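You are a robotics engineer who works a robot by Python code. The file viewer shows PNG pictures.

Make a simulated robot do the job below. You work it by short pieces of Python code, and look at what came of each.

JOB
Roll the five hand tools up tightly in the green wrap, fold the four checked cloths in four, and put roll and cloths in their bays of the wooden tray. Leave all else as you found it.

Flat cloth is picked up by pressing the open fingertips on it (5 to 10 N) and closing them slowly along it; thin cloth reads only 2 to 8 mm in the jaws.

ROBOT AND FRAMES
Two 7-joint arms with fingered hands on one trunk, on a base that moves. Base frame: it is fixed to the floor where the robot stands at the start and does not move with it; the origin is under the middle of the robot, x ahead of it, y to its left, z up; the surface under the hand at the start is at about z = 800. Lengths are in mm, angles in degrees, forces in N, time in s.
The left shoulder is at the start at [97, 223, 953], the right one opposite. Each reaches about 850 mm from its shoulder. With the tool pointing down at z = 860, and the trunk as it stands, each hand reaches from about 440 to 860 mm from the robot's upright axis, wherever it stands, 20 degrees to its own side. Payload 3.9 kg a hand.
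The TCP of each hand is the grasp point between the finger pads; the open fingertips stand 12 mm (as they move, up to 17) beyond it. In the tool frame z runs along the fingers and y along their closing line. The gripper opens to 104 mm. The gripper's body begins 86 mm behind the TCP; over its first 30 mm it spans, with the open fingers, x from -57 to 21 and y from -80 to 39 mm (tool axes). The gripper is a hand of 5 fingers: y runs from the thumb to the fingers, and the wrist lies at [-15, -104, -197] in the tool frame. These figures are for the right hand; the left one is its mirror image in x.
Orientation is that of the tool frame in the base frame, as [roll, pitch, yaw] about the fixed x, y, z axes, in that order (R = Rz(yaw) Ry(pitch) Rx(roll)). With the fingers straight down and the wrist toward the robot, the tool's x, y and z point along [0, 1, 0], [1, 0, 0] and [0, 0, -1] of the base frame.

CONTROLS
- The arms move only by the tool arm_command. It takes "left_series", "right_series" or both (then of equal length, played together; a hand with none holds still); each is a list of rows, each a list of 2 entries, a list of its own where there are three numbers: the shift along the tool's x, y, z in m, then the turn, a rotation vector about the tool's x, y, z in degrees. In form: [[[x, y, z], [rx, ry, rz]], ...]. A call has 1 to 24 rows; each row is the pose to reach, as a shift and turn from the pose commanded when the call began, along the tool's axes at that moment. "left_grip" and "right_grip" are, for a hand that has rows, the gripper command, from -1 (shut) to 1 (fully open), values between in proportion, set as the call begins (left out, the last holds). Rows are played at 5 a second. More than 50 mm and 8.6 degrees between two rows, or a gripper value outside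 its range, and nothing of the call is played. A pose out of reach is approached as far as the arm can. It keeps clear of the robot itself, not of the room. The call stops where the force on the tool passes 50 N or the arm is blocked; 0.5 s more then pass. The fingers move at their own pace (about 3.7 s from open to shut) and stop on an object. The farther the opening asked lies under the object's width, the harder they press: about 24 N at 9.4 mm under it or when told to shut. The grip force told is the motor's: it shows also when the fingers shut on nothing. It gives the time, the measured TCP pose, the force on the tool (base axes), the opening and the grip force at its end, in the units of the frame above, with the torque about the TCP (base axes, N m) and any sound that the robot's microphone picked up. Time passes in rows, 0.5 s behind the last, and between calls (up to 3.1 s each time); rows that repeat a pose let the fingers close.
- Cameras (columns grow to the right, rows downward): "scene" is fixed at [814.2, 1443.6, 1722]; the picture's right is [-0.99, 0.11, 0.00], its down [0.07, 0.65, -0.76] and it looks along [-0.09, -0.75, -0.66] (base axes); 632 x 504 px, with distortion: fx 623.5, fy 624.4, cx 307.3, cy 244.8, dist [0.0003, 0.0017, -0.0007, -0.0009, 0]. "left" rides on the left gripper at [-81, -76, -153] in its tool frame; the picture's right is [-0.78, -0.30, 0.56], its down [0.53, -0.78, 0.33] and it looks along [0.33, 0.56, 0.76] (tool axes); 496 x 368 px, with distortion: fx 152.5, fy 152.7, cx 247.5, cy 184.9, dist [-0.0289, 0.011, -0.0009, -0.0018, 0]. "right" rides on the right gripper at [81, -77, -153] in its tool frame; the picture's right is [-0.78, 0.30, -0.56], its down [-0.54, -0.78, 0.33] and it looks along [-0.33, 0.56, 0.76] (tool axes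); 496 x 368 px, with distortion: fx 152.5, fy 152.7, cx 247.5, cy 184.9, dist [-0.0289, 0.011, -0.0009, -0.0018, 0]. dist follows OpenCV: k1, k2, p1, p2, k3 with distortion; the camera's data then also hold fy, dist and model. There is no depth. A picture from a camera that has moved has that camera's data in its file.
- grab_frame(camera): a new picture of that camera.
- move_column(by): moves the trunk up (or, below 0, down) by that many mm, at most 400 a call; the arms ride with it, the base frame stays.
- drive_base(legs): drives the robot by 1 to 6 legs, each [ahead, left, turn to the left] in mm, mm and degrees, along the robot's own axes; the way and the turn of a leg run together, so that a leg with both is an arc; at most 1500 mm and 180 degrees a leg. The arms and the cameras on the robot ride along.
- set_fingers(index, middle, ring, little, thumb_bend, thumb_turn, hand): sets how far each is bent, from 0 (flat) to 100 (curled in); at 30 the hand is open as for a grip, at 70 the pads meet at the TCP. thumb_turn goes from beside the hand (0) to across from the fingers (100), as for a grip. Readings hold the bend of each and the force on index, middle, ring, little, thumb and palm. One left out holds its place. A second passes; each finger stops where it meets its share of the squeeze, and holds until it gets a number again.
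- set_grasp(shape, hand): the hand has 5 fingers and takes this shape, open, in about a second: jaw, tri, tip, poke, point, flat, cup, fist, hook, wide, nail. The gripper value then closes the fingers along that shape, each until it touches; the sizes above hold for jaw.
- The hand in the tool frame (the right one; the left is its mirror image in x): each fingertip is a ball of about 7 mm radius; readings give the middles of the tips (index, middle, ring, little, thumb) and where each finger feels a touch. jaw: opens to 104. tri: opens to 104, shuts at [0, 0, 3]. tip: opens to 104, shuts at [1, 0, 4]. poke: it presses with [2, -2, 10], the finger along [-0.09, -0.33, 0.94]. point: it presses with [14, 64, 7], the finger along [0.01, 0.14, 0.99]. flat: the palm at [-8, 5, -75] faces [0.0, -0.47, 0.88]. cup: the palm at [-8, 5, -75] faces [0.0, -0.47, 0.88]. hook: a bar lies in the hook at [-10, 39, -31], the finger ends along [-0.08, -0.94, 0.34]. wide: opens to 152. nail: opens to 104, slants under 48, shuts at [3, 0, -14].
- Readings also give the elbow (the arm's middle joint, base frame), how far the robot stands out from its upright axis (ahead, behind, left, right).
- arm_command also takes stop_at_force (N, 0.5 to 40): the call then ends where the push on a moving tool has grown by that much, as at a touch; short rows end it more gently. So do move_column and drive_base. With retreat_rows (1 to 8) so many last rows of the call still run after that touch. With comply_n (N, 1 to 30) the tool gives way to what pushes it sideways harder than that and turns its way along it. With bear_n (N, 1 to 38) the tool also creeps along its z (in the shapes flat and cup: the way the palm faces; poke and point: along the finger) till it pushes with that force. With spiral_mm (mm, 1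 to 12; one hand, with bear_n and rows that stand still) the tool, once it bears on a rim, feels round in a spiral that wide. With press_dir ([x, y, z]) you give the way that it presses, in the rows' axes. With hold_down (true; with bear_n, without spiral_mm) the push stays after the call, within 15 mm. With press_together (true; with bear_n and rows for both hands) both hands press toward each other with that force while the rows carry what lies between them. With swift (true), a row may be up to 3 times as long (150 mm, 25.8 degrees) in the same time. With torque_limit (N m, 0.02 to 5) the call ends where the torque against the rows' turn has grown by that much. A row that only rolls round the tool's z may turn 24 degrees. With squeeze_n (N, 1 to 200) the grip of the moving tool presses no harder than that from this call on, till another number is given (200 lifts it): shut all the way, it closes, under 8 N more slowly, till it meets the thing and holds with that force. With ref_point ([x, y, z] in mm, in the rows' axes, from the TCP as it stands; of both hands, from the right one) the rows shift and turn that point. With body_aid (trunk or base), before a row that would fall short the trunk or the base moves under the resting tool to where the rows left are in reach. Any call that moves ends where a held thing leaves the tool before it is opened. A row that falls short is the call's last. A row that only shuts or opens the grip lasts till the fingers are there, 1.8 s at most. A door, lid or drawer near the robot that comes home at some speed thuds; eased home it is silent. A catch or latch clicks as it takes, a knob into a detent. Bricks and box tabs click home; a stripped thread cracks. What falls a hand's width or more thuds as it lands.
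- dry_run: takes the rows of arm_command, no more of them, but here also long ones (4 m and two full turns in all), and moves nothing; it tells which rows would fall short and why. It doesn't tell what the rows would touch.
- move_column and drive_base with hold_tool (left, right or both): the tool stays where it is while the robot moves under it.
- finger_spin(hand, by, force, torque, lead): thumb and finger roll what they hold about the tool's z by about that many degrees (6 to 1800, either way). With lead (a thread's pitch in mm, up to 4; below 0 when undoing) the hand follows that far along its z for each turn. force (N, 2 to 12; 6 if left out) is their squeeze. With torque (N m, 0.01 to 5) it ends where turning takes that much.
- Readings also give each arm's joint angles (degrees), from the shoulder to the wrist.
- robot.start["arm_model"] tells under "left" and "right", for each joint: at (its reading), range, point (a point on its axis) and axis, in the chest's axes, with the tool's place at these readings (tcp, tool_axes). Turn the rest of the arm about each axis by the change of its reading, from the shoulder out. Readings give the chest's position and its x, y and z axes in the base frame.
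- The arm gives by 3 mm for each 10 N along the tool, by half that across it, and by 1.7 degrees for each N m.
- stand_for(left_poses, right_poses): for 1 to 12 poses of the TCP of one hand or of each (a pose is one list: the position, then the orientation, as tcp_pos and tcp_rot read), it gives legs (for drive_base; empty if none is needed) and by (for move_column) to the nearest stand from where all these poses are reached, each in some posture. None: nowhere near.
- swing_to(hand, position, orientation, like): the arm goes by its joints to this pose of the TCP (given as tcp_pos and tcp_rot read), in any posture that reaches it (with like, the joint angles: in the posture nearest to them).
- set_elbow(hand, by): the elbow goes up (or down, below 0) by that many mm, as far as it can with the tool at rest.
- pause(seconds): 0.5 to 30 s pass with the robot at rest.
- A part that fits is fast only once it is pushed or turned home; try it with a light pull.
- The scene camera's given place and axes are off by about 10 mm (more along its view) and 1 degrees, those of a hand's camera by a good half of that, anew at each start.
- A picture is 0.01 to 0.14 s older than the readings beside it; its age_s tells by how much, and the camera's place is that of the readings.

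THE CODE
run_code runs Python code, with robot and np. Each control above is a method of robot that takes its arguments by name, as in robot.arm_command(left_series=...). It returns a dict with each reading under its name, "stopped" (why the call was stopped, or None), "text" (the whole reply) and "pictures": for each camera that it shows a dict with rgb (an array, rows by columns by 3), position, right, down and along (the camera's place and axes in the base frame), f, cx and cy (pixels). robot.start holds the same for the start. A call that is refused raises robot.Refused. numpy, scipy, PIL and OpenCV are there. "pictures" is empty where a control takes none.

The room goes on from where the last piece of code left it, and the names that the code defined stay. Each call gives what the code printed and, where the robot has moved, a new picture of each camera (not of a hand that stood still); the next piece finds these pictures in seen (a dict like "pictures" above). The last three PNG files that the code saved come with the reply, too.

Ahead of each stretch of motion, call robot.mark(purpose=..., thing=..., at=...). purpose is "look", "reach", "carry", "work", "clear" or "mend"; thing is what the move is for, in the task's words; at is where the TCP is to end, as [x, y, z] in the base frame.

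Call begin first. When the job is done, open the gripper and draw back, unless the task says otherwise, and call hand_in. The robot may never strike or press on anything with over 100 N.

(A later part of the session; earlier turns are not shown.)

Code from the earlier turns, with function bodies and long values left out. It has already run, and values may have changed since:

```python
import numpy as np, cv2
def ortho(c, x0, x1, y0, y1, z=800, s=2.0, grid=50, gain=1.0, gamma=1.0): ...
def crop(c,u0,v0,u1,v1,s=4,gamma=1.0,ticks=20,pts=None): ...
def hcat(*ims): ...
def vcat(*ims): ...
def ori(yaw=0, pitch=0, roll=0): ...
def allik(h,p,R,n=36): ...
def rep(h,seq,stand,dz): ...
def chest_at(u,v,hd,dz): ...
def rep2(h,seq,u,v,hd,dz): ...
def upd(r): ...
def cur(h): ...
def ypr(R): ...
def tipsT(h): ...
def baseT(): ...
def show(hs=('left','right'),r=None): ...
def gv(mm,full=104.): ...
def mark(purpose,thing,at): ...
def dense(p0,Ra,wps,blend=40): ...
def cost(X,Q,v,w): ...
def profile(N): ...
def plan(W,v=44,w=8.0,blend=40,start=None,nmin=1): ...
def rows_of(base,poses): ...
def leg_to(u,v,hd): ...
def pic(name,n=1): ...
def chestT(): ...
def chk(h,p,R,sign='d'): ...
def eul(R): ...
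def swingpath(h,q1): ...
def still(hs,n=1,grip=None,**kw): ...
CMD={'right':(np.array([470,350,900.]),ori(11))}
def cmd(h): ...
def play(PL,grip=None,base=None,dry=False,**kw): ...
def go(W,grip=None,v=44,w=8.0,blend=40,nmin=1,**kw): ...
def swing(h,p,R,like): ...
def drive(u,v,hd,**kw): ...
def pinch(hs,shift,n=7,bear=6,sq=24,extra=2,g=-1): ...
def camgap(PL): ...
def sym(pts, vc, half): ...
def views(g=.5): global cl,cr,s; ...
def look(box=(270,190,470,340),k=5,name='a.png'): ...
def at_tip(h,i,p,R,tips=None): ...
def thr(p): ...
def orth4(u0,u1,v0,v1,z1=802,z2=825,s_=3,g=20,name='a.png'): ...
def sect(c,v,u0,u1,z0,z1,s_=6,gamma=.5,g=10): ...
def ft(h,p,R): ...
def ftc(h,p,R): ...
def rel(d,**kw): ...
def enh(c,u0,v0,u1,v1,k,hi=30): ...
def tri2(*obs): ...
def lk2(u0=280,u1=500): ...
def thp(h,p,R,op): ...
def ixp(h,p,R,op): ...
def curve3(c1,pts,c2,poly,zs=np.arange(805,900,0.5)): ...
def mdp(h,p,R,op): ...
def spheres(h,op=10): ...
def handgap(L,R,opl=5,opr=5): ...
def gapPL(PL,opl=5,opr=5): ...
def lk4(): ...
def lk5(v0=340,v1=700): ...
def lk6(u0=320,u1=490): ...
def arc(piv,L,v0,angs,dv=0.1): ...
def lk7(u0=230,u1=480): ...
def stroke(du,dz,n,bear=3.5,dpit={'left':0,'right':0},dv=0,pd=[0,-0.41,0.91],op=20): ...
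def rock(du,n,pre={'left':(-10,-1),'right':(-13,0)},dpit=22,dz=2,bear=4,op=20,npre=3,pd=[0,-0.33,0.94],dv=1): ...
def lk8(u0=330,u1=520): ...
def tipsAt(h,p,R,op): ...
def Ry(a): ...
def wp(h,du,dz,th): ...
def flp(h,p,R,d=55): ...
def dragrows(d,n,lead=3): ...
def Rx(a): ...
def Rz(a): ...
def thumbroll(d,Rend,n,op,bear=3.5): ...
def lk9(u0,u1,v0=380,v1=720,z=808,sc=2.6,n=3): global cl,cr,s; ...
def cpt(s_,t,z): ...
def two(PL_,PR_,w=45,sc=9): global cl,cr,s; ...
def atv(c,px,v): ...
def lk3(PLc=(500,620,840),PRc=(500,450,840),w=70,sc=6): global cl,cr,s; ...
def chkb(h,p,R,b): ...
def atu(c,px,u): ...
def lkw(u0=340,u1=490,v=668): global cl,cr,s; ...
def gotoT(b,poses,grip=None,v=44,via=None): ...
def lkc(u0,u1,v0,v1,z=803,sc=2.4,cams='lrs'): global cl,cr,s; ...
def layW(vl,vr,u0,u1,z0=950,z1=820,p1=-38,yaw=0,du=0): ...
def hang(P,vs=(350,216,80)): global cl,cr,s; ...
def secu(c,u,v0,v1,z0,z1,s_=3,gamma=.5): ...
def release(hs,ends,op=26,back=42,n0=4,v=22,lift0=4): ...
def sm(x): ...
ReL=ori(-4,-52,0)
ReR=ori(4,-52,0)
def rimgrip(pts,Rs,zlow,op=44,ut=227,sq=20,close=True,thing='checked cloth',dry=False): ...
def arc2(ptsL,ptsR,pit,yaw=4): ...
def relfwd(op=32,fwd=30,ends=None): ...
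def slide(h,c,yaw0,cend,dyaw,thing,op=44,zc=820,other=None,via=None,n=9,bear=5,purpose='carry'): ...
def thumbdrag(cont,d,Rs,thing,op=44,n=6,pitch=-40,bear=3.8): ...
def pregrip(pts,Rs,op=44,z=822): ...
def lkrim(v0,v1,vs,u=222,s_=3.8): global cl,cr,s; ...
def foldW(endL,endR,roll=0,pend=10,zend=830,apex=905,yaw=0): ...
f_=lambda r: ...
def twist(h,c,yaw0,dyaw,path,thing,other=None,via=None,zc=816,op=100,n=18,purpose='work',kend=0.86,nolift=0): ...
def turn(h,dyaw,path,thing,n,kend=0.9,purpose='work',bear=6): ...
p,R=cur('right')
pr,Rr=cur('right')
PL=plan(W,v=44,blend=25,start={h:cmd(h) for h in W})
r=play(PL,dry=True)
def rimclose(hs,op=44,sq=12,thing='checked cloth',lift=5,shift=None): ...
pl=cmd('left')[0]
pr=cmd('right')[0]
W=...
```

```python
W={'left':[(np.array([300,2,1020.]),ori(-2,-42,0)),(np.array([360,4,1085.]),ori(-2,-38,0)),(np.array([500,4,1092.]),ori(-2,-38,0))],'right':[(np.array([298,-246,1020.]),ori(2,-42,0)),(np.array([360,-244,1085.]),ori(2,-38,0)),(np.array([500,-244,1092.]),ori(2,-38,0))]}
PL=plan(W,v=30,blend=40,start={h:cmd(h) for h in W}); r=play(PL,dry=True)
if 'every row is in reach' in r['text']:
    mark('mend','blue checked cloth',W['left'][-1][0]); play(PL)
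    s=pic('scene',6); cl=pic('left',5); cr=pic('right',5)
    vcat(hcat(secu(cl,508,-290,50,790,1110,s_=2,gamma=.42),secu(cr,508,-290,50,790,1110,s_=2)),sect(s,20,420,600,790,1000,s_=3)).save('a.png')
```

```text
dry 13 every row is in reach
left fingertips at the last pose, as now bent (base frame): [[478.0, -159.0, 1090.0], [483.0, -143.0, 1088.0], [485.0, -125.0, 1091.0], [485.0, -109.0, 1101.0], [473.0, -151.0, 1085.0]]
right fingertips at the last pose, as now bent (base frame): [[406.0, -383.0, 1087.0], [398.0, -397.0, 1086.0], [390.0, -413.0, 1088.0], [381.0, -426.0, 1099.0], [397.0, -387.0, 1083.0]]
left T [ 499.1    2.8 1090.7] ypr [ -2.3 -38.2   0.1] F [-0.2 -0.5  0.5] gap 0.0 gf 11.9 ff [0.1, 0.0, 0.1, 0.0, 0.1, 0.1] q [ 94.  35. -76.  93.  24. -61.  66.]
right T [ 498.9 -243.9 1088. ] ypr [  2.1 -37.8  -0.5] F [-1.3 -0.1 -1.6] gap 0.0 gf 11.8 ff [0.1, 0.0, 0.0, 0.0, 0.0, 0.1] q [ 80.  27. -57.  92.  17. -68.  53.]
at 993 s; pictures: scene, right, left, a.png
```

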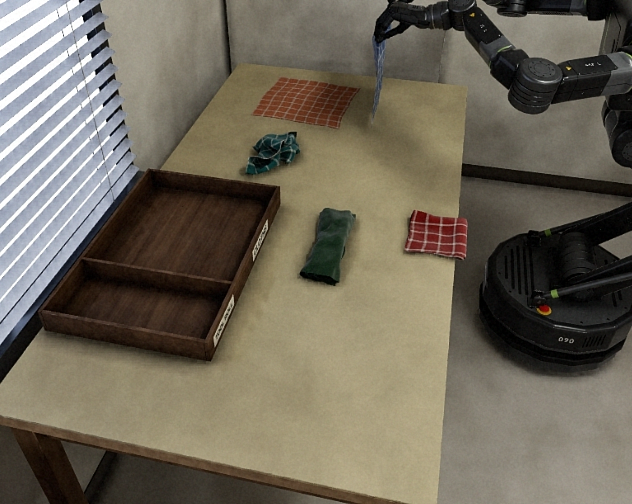

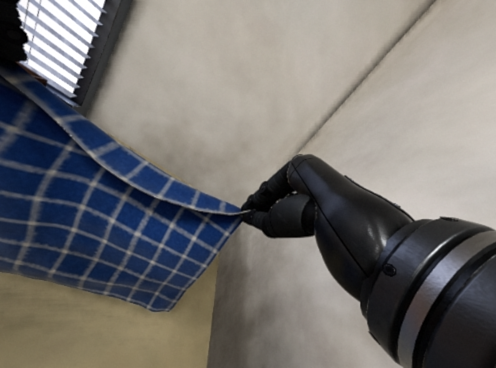

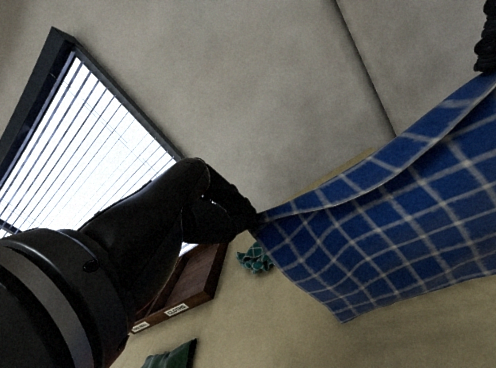

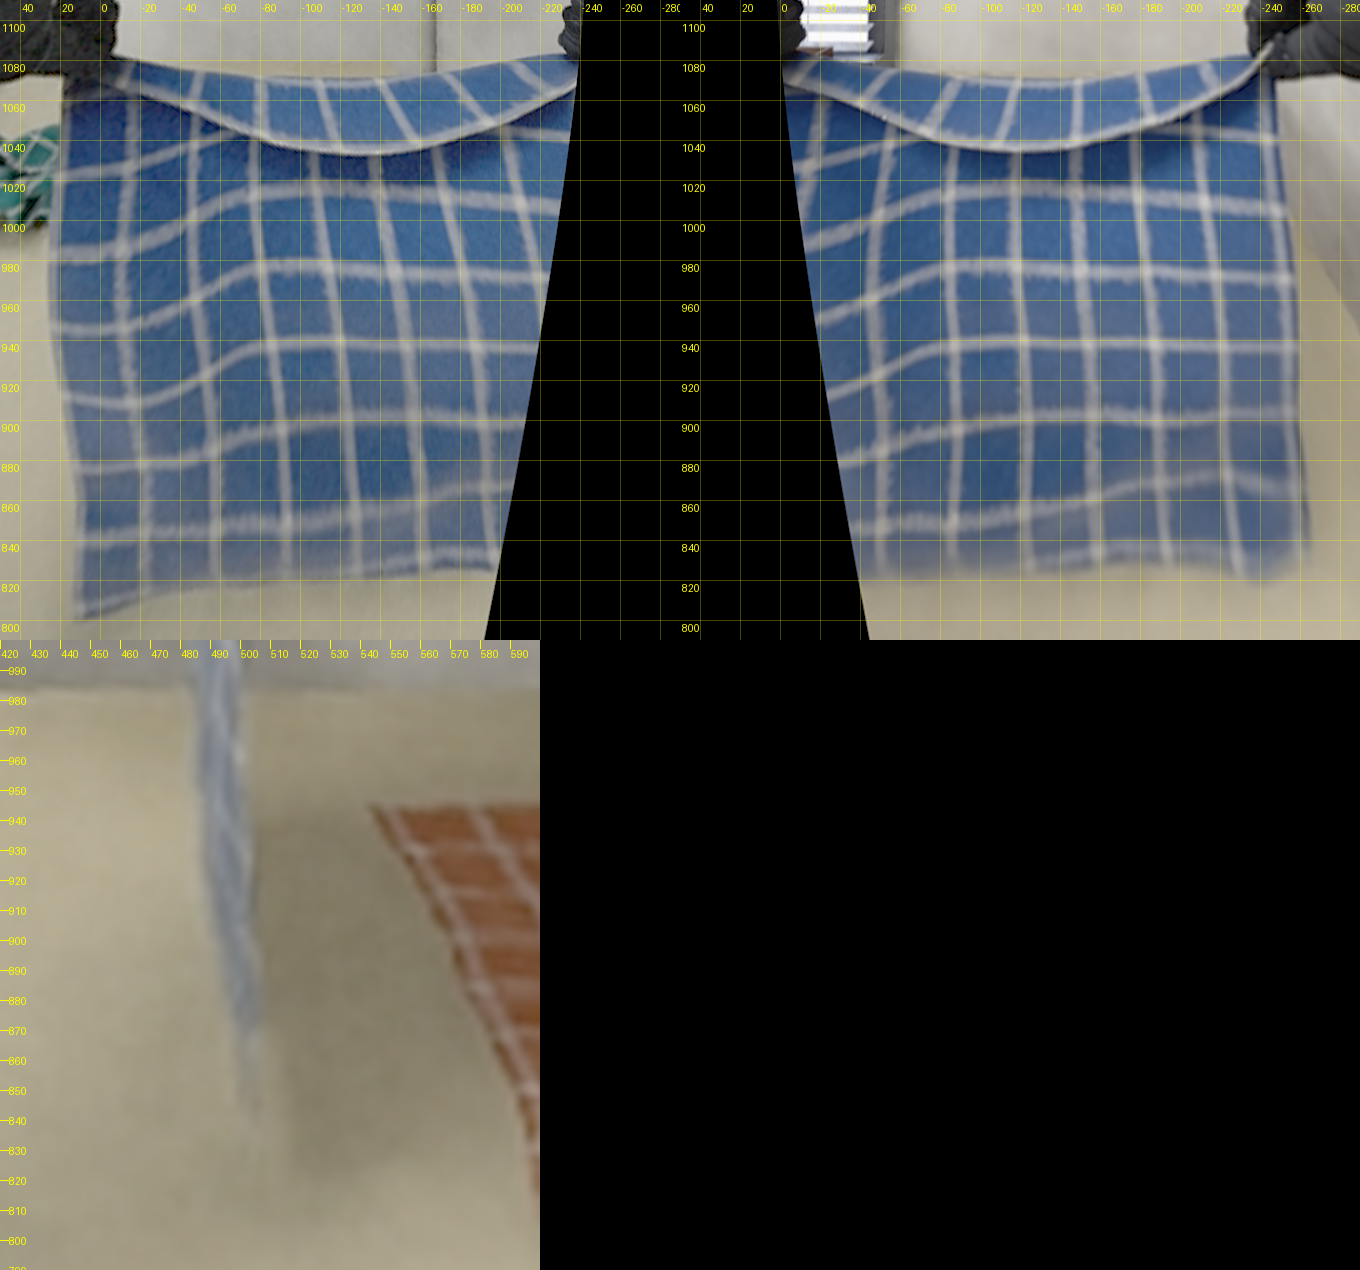

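```python
W={'left':[(np.array([460,6,1076.]),ori(-2,-38,0)),(np.array([350,7,955.]),ori(-2,-34,0)),(np.array([318,7,912.]),ori(-2,-26,0))],'right':[(np.array([460,-246,1070.]),ori(2,-38,0)),(np.array([350,-247,947.]),ori(2,-34,0)),(np.array([318,-247,902.]),ori(2,-26,0))]}
mark('work','blue checked cloth',W['left'][-1][0]); go(W,v=42,blend=25)
s=pic('scene',6); 
hcat(ortho(s,290,540,-300,60,z=803,s=2.2,gamma=.5,grid=20),crop(s,350,30,480,150,s=5,gamma=.5,ticks=0)).save('a.png')
```

```text
left T [317.2   6.1 910.2] ypr [ -2.2 -26.   -0.2] F [ 0.2 -0.5  0.6] gap 0.0 gf 12.4 ff [0.1, 0.0, 0.1, 0.0, 0.0, 0.1] q [ 74.  48. -83. 128.  12. -79.  82.]
right T [ 315.9 -247.6  897.8] ypr [  2.  -25.7  -0.2] F [-0.7 -0.1 -1.3] gap 0.0 gf 11.2 ff [0.0, 0.1, 0.0, 0.0, 0.0, 0.1] q [ 55.  40. -64. 126.   5. -84.  69.]
at 995 s; pictures: scene, right, left, a.png
```

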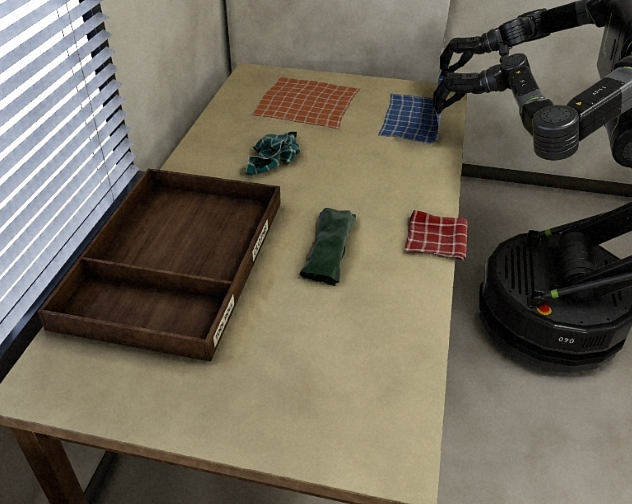

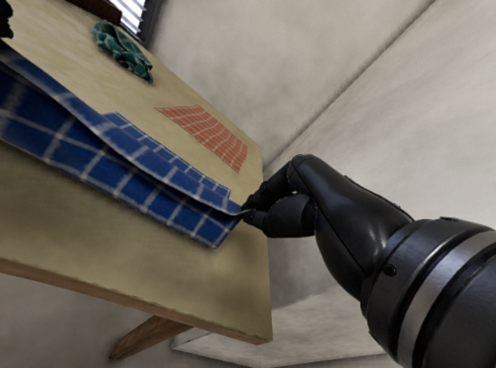

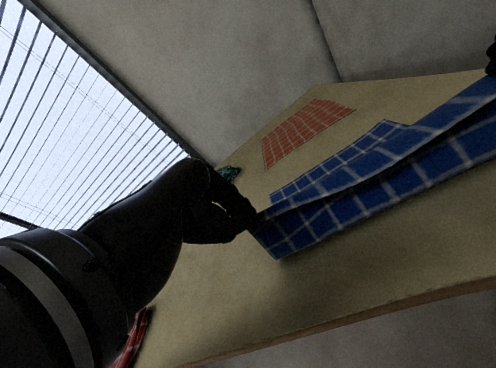

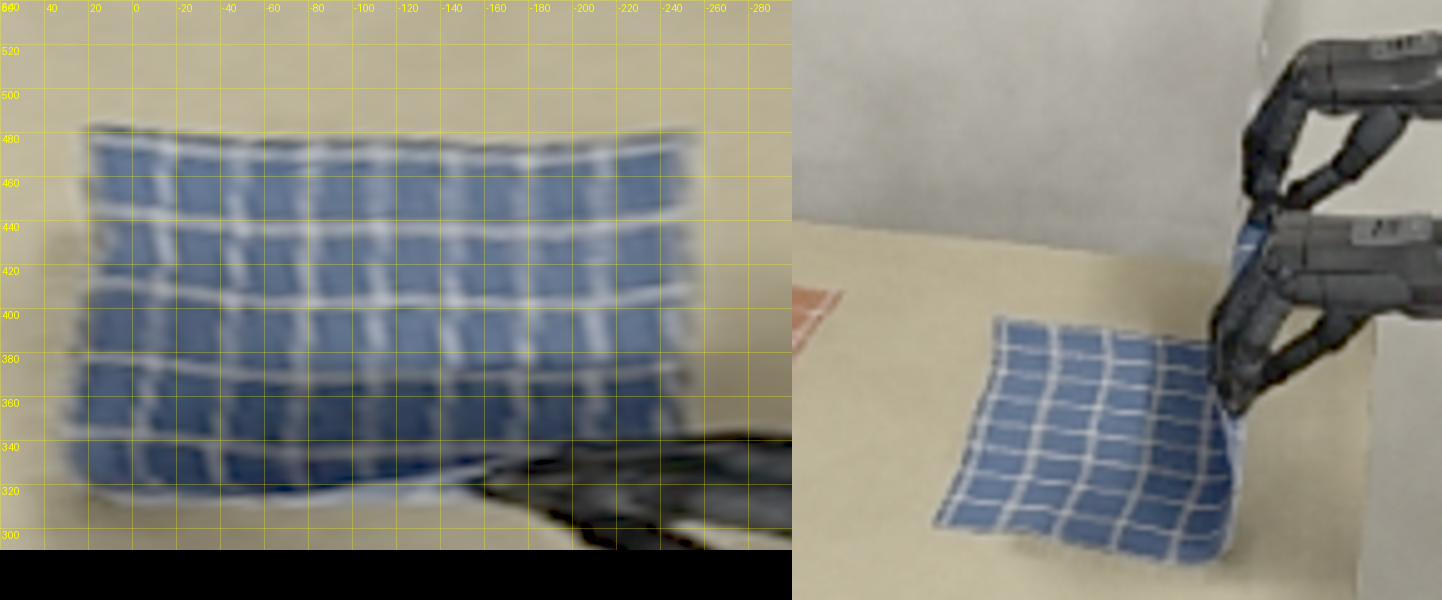

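```python
W={'left':[(np.array([350,5,912.]),ori(-2,-10,-1)),(np.array([400,3,880.]),ori(-2,8,-2)),(np.array([440,1,848.]),ori(-2,18,-2)),(np.array([464,0,825.]),ori(-2,22,-2))],
   'right':[(np.array([345,-247,903.]),ori(2,-10,1)),(np.array([390,-248,876.]),ori(2,8,2)),(np.array([426,-249,848.]),ori(2,18,2)),(np.array([447,-250,828.]),ori(2,22,2))]}
mark('work','blue checked cloth',W['left'][-1][0]); go(W,v=24,blend=25)
lkc(290,530,-300,40,z=806,sc=2.0)
```

```text
left T [463.8  -1.4 823.3] ypr [-2.5 21.6 -2. ] F [-0.4  0.2 -0.3] gap 0.0 gf 12.0 ff [0.1, 0.1, 0.1, 0.0, 0.0, 0.1] q [ 84.  12. -78.  39.  71. -73.  26.]
right T [ 445.4 -250.9  824.1] ypr [ 2.  22.2  1.7] F [ 0.2 -0.   0.4] gap 0.0 gf 11.7 ff [0.1, 0.0, 0.1, 0.1, 0.0, 0.0] q [ 76.  12. -58.  48.  52. -83.  28.]
at 998 s; pictures: scene, right, left, a.png
```

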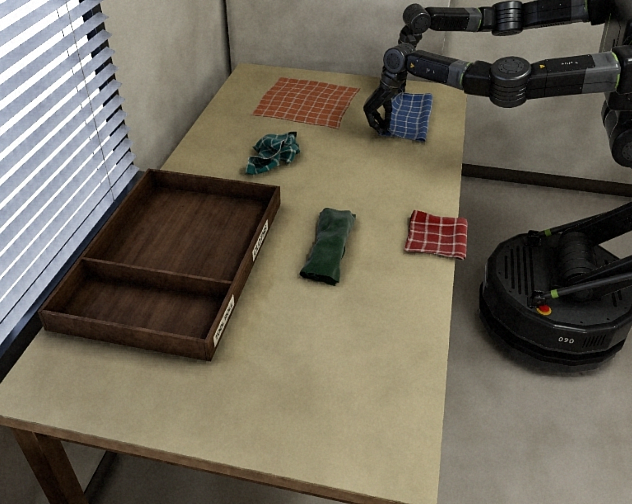

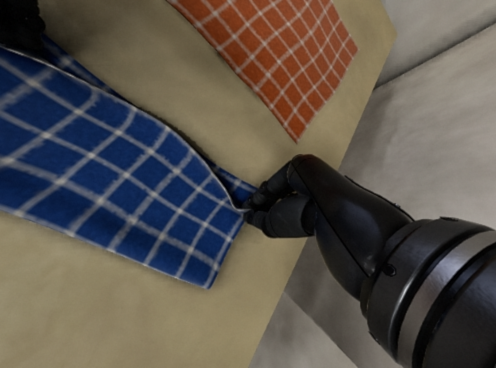

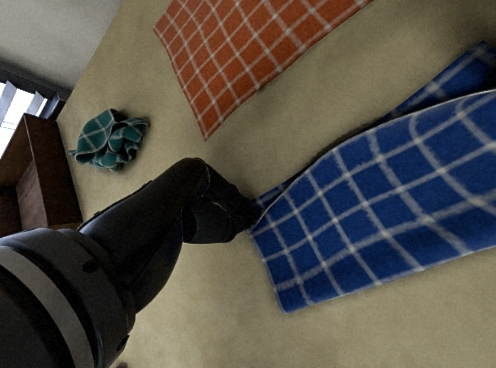

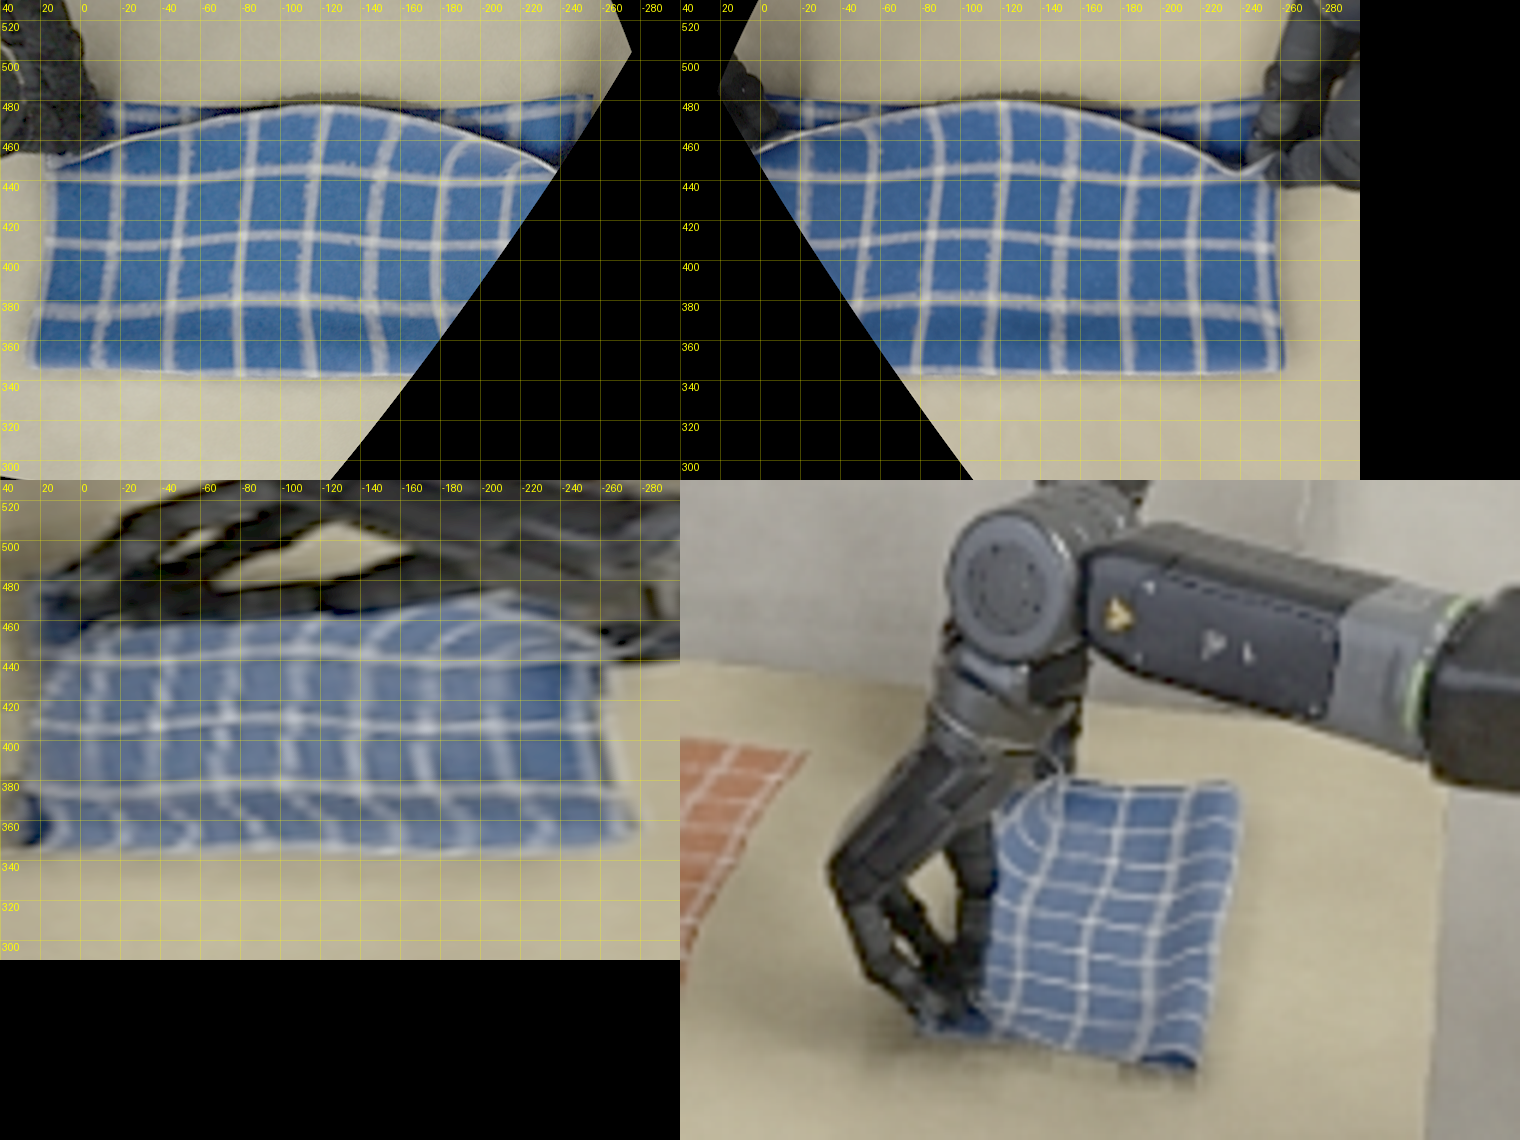

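```python
def relpin(hs,zt=812.5,op=50,pend=-6,yaw=2,roll=2,n=9,fwd=0):
    PL={}
    for h in hs:
        sg=-1 if h=='left' else 1
        p,R=cmd(h); sag=p-cur(h)[0]; p0=ypr(R)[1] if False else np.degrees(np.arcsin(-R[2,1]))
        t0=p+R@np.array([0,-6.,3]); rows=[]
        for i in range(1,n+1):
            o=min(op,5.8*i); pt=pend+(p0-pend)*max(0,1-i/5.5)**1.5
            z=t0[2]+(zt+sag[2]-t0[2])*min(1,i/4)
            rows.append(thp(h,(t0[0]+fwd*min(1,i/5),t0[1],z),ori(sg*yaw,pt,sg*roll),o))
        PL[h]=rows
    return PL
PL=relpin(['left','right'])
print([ (p.round(0).tolist(),ypr(R).round(0).tolist()) for p,R in PL['left']])
mark('clear','blue checked cloth',PL['left'][-1][0]); play(PL,grip={'left':gv(50),'right':gv(50)})
print(tipsT('left')[[0,1,4]],tipsT('right')[[0,1,4]])
lkc(290,530,-300,40,z=806,sc=2.0)
```

```text
[([469.0, 0.0, 822.0], [-2.0, 15.0, -2.0]), ([471.0, 0.0, 820.0], [-2.0, 8.0, -2.0]), ([474.0, -0.0, 819.0], [-2.0, 3.0, -2.0]), ([477.0, -0.0, 818.0], [-2.0, -2.0, -2.0]), ([479.0, -0.0, 819.0], [-2.0, -5.0, -2.0]), ([482.0, -0.0, 820.0], [-2.0, -6.0, -2.0]), ([485.0, -0.0, 820.0], [-2.0, -6.0, -2.0]), ([488.0, -1.0, 820.0], [-2.0, -6.0, -2.0]), ([490.0, -1.0, 821.0], [-2.0, -6.0, -2.0])]
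left T [488.8  -1.6 819.2] ypr [-2.3 -5.9 -2.1] F [-0.3 -0.1  0. ] gap 49.7 gf 0.1 ff [0.0, 0.0, 0.0, 0.0, 0.0, 0.1] q [ 79.  26. -83.  69.  44. -53.  54.]
right T [ 471.  -250.8  818.8] ypr [ 1.8 -5.8  1.6] F [ 0.1 -0.1 -0.6] gap 48.3 gf 0.0 ff [0.0, 0.1, 0.1, 0.1, 0.0, 0.1] q [ 66.  24. -61.  75.  32. -64.  46.]
[[520.3  -9.1 819.2]
 [521.1   7.9 818.2]
 [456.   -0.  812.6]] [[ 502.7 -244.   818.5]
 [ 503.5 -261.2  817.1]
 [ 438.5 -251.7  812.3]]
at 1000 s; pictures: scene, right, left, a.png
```

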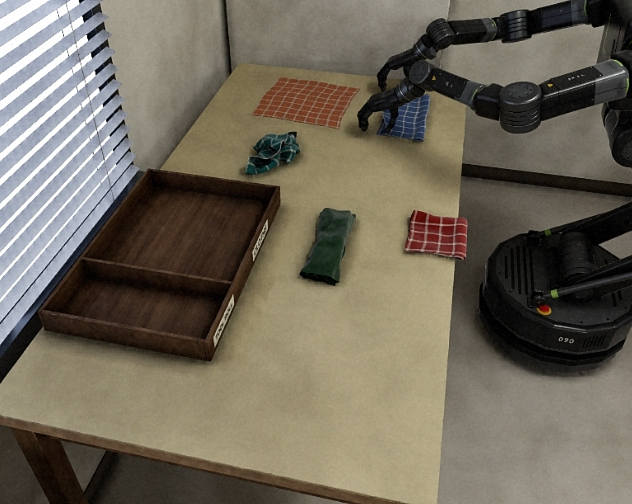

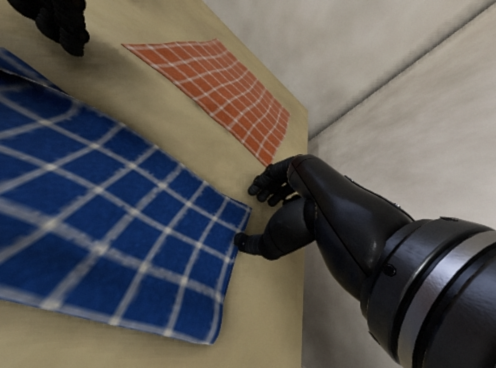

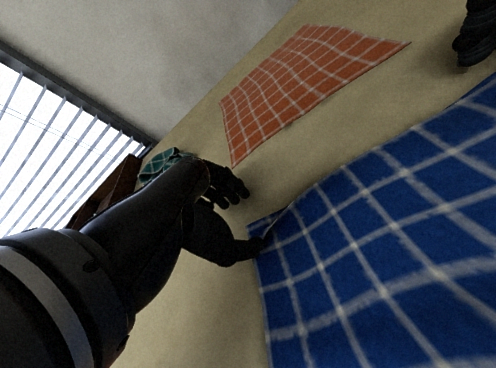

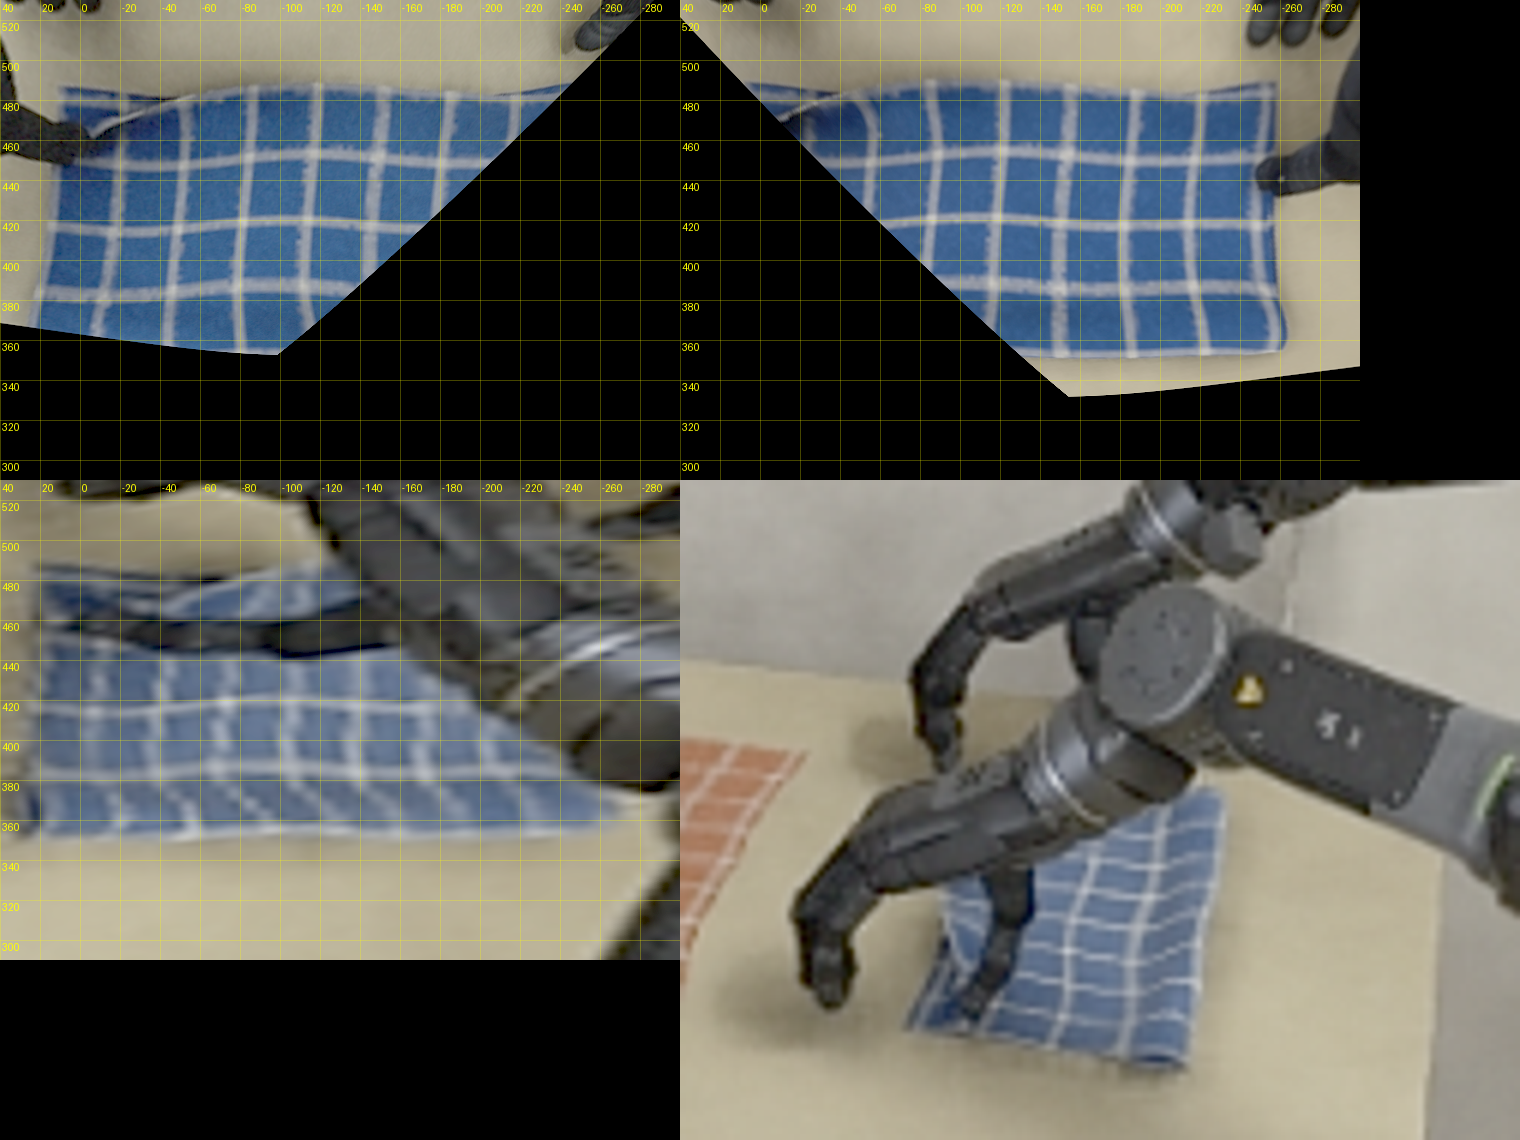

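```python
pl,Rl=cmd('left'); pr,Rr=cmd('right')
W={'left':[(pl+[6,0,7],Rl),(pl+[30,0,10],Rl),(pl+[30,4,60],Rl)],'right':[(pr+[0,0,30],Rr),(pr+[-10,0,70],Rr)]}
go(W,v=20,blend=8)
lkc(290,530,-300,40,z=806,sc=2.0)
```

```text
left T [519.7   1.6 879.4] ypr [-2.3 -6.1 -2. ] F [ 0.2 -0.   0. ] gap 49.7 gf 0.1 ff [0.0, 0.0, 0.0, 0.0, 0.0, 0.0] q [ 85.  23. -81.  62.  52. -55.  46.]
right T [ 460.9 -250.   888.8] ypr [ 1.8 -5.8  1.6] F [-0.4 -0.5 -0.3] gap 48.3 gf 0.1 ff [0.1, 0.0, 0.1, 0.1, 0.0, 0.0] q [ 71.  25. -59.  81.  35. -74.  46.]
at 1002 s; pictures: scene, right, left, a.png
```

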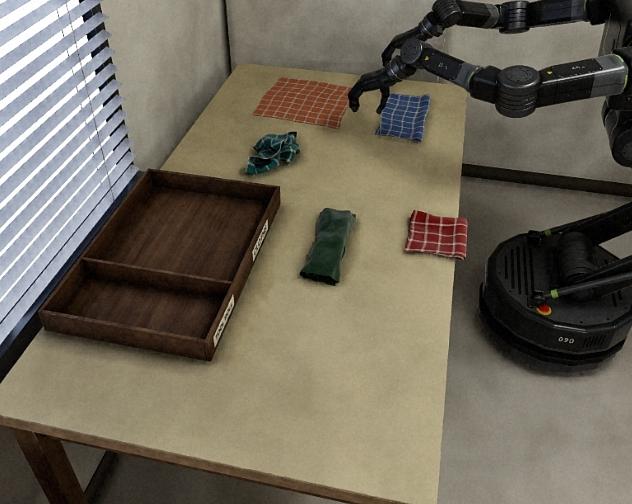

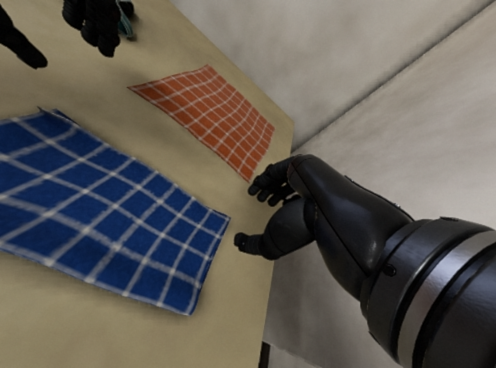

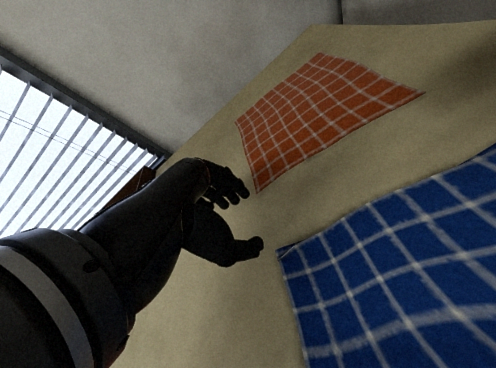

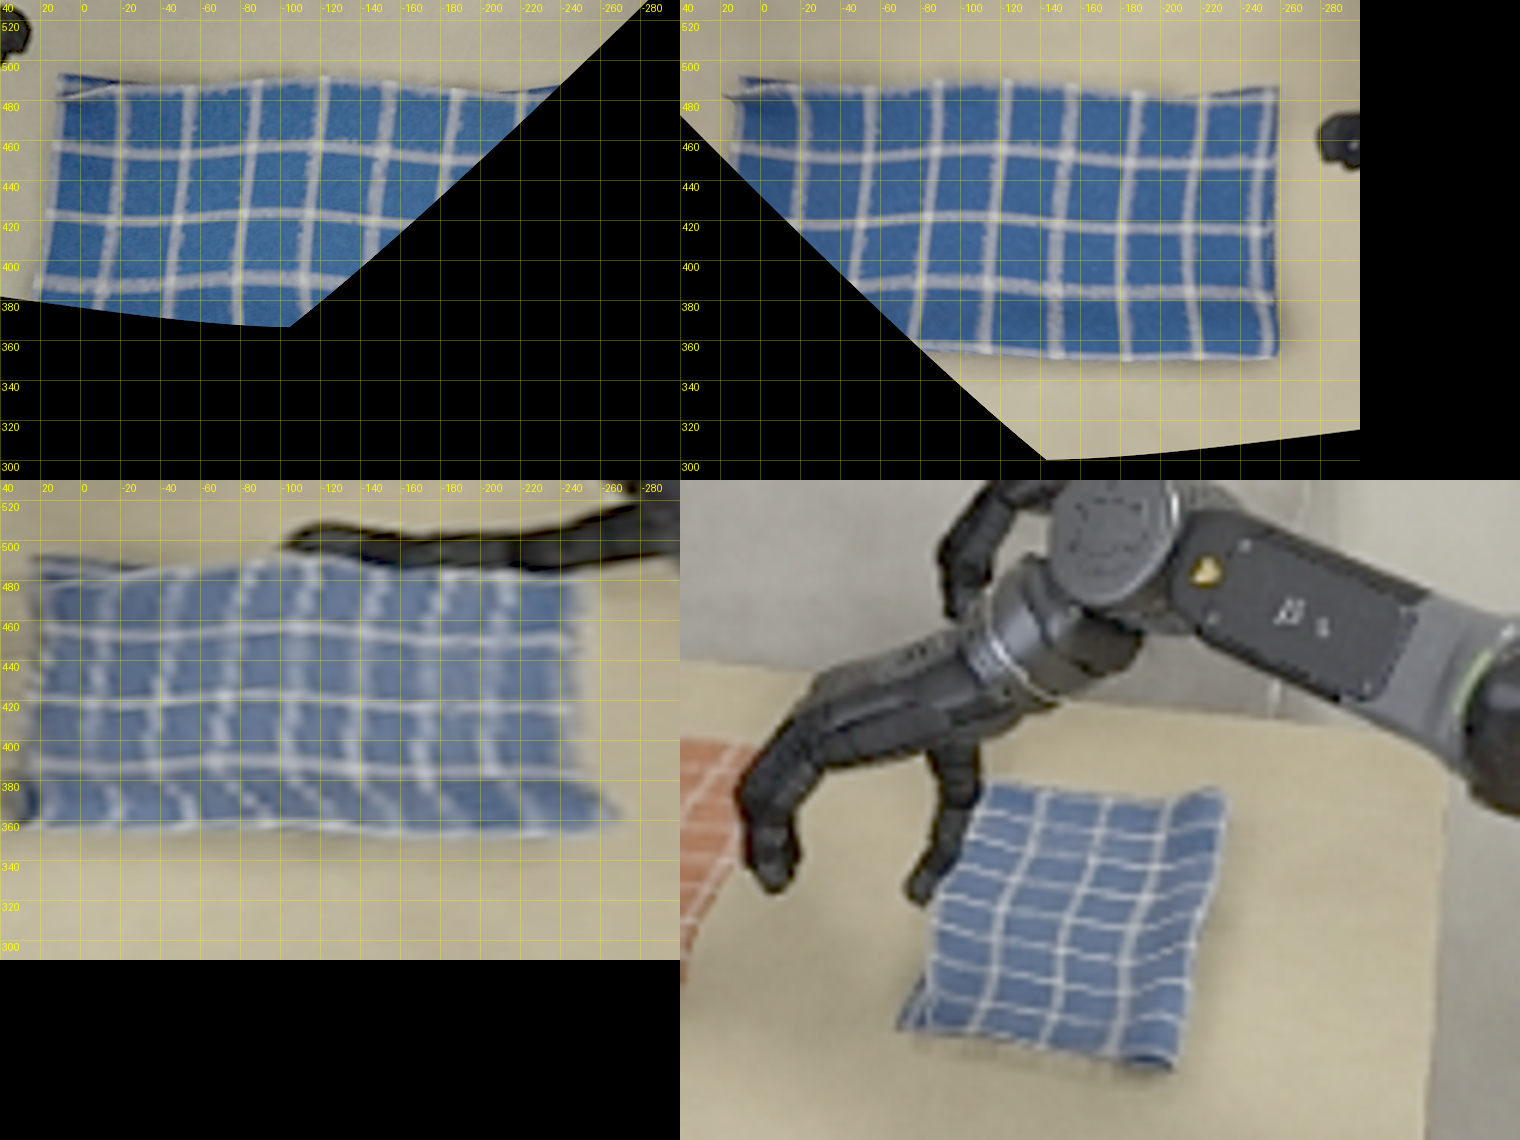

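```python
for vc in (-275,-240):
  print(vc)
  for u,z,pt in ((213,790,-52),(243,828,-52),(335,905,-25),(465,826,12)):
    print(f_(chk('left',np.array([u,vc+47,z*1.]),ori(0,pt,-24))),f_(chk('right',np.array([u,vc-47,z*1.]),ori(0,pt,24))))
print(f_(chk('right',np.array([420,-120,815.]),ori(-50,-1,0))),f_(chk('right',np.array([350,-275,815.]),ori(40,-1,0))))
```

```text
-275
(39, [29, 17, -84, 105, -66, -65, 104]) (24, [55, 64, -115, 119, -75, -68, 146])
(35, [26, 15, -73, 108, -61, -58, 95]) (21, [56, 67, -106, 123, -70, -60, 143])
(37, [66, 16, -77, 106, 4, -72, 92]) (23, [89, 66, -104, 121, 9, -35, 105])
(18, [86, -5, -94, 36, 85, -48, 52]) (55, [84, 34, -87, 58, 93, -50, 31])
-240
(34, [10, 17, -62, 109, -74, -45, 98]) (23, [61, 57, -123, 120, -70, -75, 141])
(31, [23, 20, -69, 112, -61, -54, 94]) (20, [64, 60, -116, 124, -64, -67, 138])
(33, [64, 21, -75, 111, 5, -70, 90]) (22, [94, 60, -109, 122, 7, -40, 111])
(25, [84, 2, -88, 44, 78, -50, 53]) (53, [85, 31, -90, 59, 91, -48, 36])
None (47, [84, 46, -94, 96, 70, -42, 17])
at 1002 s; pictures: none, as the robot has not moved
```

```python
def press_on(h,c,yaw0,thing,other=None,via=None,zc=816,op=100,nolift=0):
    Ra=ori(yaw0,-0.8,0); c=np.array(c,float)
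    W={h:(via or [])+[(np.array([c[0],c[1],862.]),Ra),(np.array([c[0],c[1],zc+12.]),Ra)]}
    if other: W.update(other)
    PL=plan(W,v=40,blend=25,start={k:cmd(k) for k in W}); g=gapPL(PL,op if h=='left' else 40,op if h=='right' else 40); print(g); r=play(PL,dry=True)
    if 'every row is in reach' not in r['text'] or g[0]<12: return False
    mark('reach',thing,[c[0],c[1],zc])
    if nolift: play({k:PL[k][:nolift] for k in PL}); PL={k:PL[k][nolift:] for k in PL}
    play(PL,grip={h:gv(op)})
    p,R=cur(h); pc=cmd(h)[0]
    go({h:[(np.array([c[0],c[1],zc+pc[2]-p[2]-2.5]),Ra)]},v=8,stop_at_force=3)
    CMD.pop(h,None); print(tipsT(h)); return True
print([f_(chk('right',np.array([422,-125,815.]),ori(y,-1,0))) for y in (-45,-40,-35)])
if press_on('right',(422,-125),-42,'blue checked cloth',op=90,other={'left':[(np.array([400,110,900.]),ori(-6,-16,-4))]},via=[(np.array([440,-190,890.]),ori(-18,-3,0))]):
    # left end: 142 from the TCP; cloth's long axis is yawed about -1.5 deg
    turn('right',91,[(0.5,400,-200),(0.8,385,-258),(1,355,-275)],'blue checked cloth',n=17,kend=0.85)
    lkc(180,520,-400,-140,z=805,sc=1.7)
```

```text
[(17, [81, -6, -87, 51, 39, -93, 102]), (19, [81, -4, -87, 55, 39, -91, 100]), (21, [81, -1, -88, 58, 39, -89, 97])]
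(np.float64(22.1), 34, 34)
dry 8 every row is in reach
left fingertips at the last pose, as now bent (base frame): [[441.0, -38.0, 904.0], [448.0, -23.0, 903.0], [455.0, -8.0, 906.0], [460.0, 8.0, 918.0], [386.0, -7.0, 886.0]]
right fingertips at the last pose, as now bent (base frame): [[382.0, -275.0, 820.0], [367.0, -283.0, 820.0], [354.0, -291.0, 824.0], [342.0, -301.0, 837.0], [345.0, -221.0, 820.0]]
right T [ 420.5 -126.6  823.9] ypr [-42.1  -0.8  -0.4] F [ 0.  -0.7  0.1] gap 91.0 gf 0.1 ff [0.0, 0.0, 0.0, 0.0, 0.0, 0.1] q [ 75.  -4. -74.  55.  26. -98.  95.]
left T [400.1 109.8 898.5] ypr [ -6.2 -16.   -4.2] F [ 0.1 -0.5  0.1] gap 49.7 gf 0.1 ff [0.0, 0.0, 0.0, 0.0, 0.0, 0.1] q [ 78.  57. -79. 104.  42. -49.  56.]
right T [ 420.7 -126.5  813.4] ypr [-42.1  -0.8  -0.4] F [-0.3 -0.4  0.2] gap 91.0 gf 0.0 ff [0.0, 0.0, 0.0, 0.0, 0.0, 0.0] q [ 76.  -4. -78.  54.  29. -96.  97.]
[[ 463.6 -156.6  810.1]
 [ 452.3 -169.8  810.4]
 [ 441.6 -181.2  813.9]
 [ 430.6 -193.4  831.1]
 [ 381.5  -91.8  810.3]]
max turn 7.113821138211399
right T [ 355.6 -274.7  812.8] ypr [48.7 -0.8 -0.6] F [0.7 0.2 4.2] gap 86.4 gf 1.1 ff [0.0, 0.0, 0.1, 0.0, 0.0, 0.0] q [ 72.  44. -76.  92.  75. -50.  -4.]
[[ 383.7 -234.1  809.7]
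 [ 397.4 -244.5  809.8]
 [ 405.4 -258.8  813.3]
 [ 418.8 -269.   828. ]
 [ 324.3 -312.3  808.2]]
at 1010 s; pictures: scene, right, left, a.png
```

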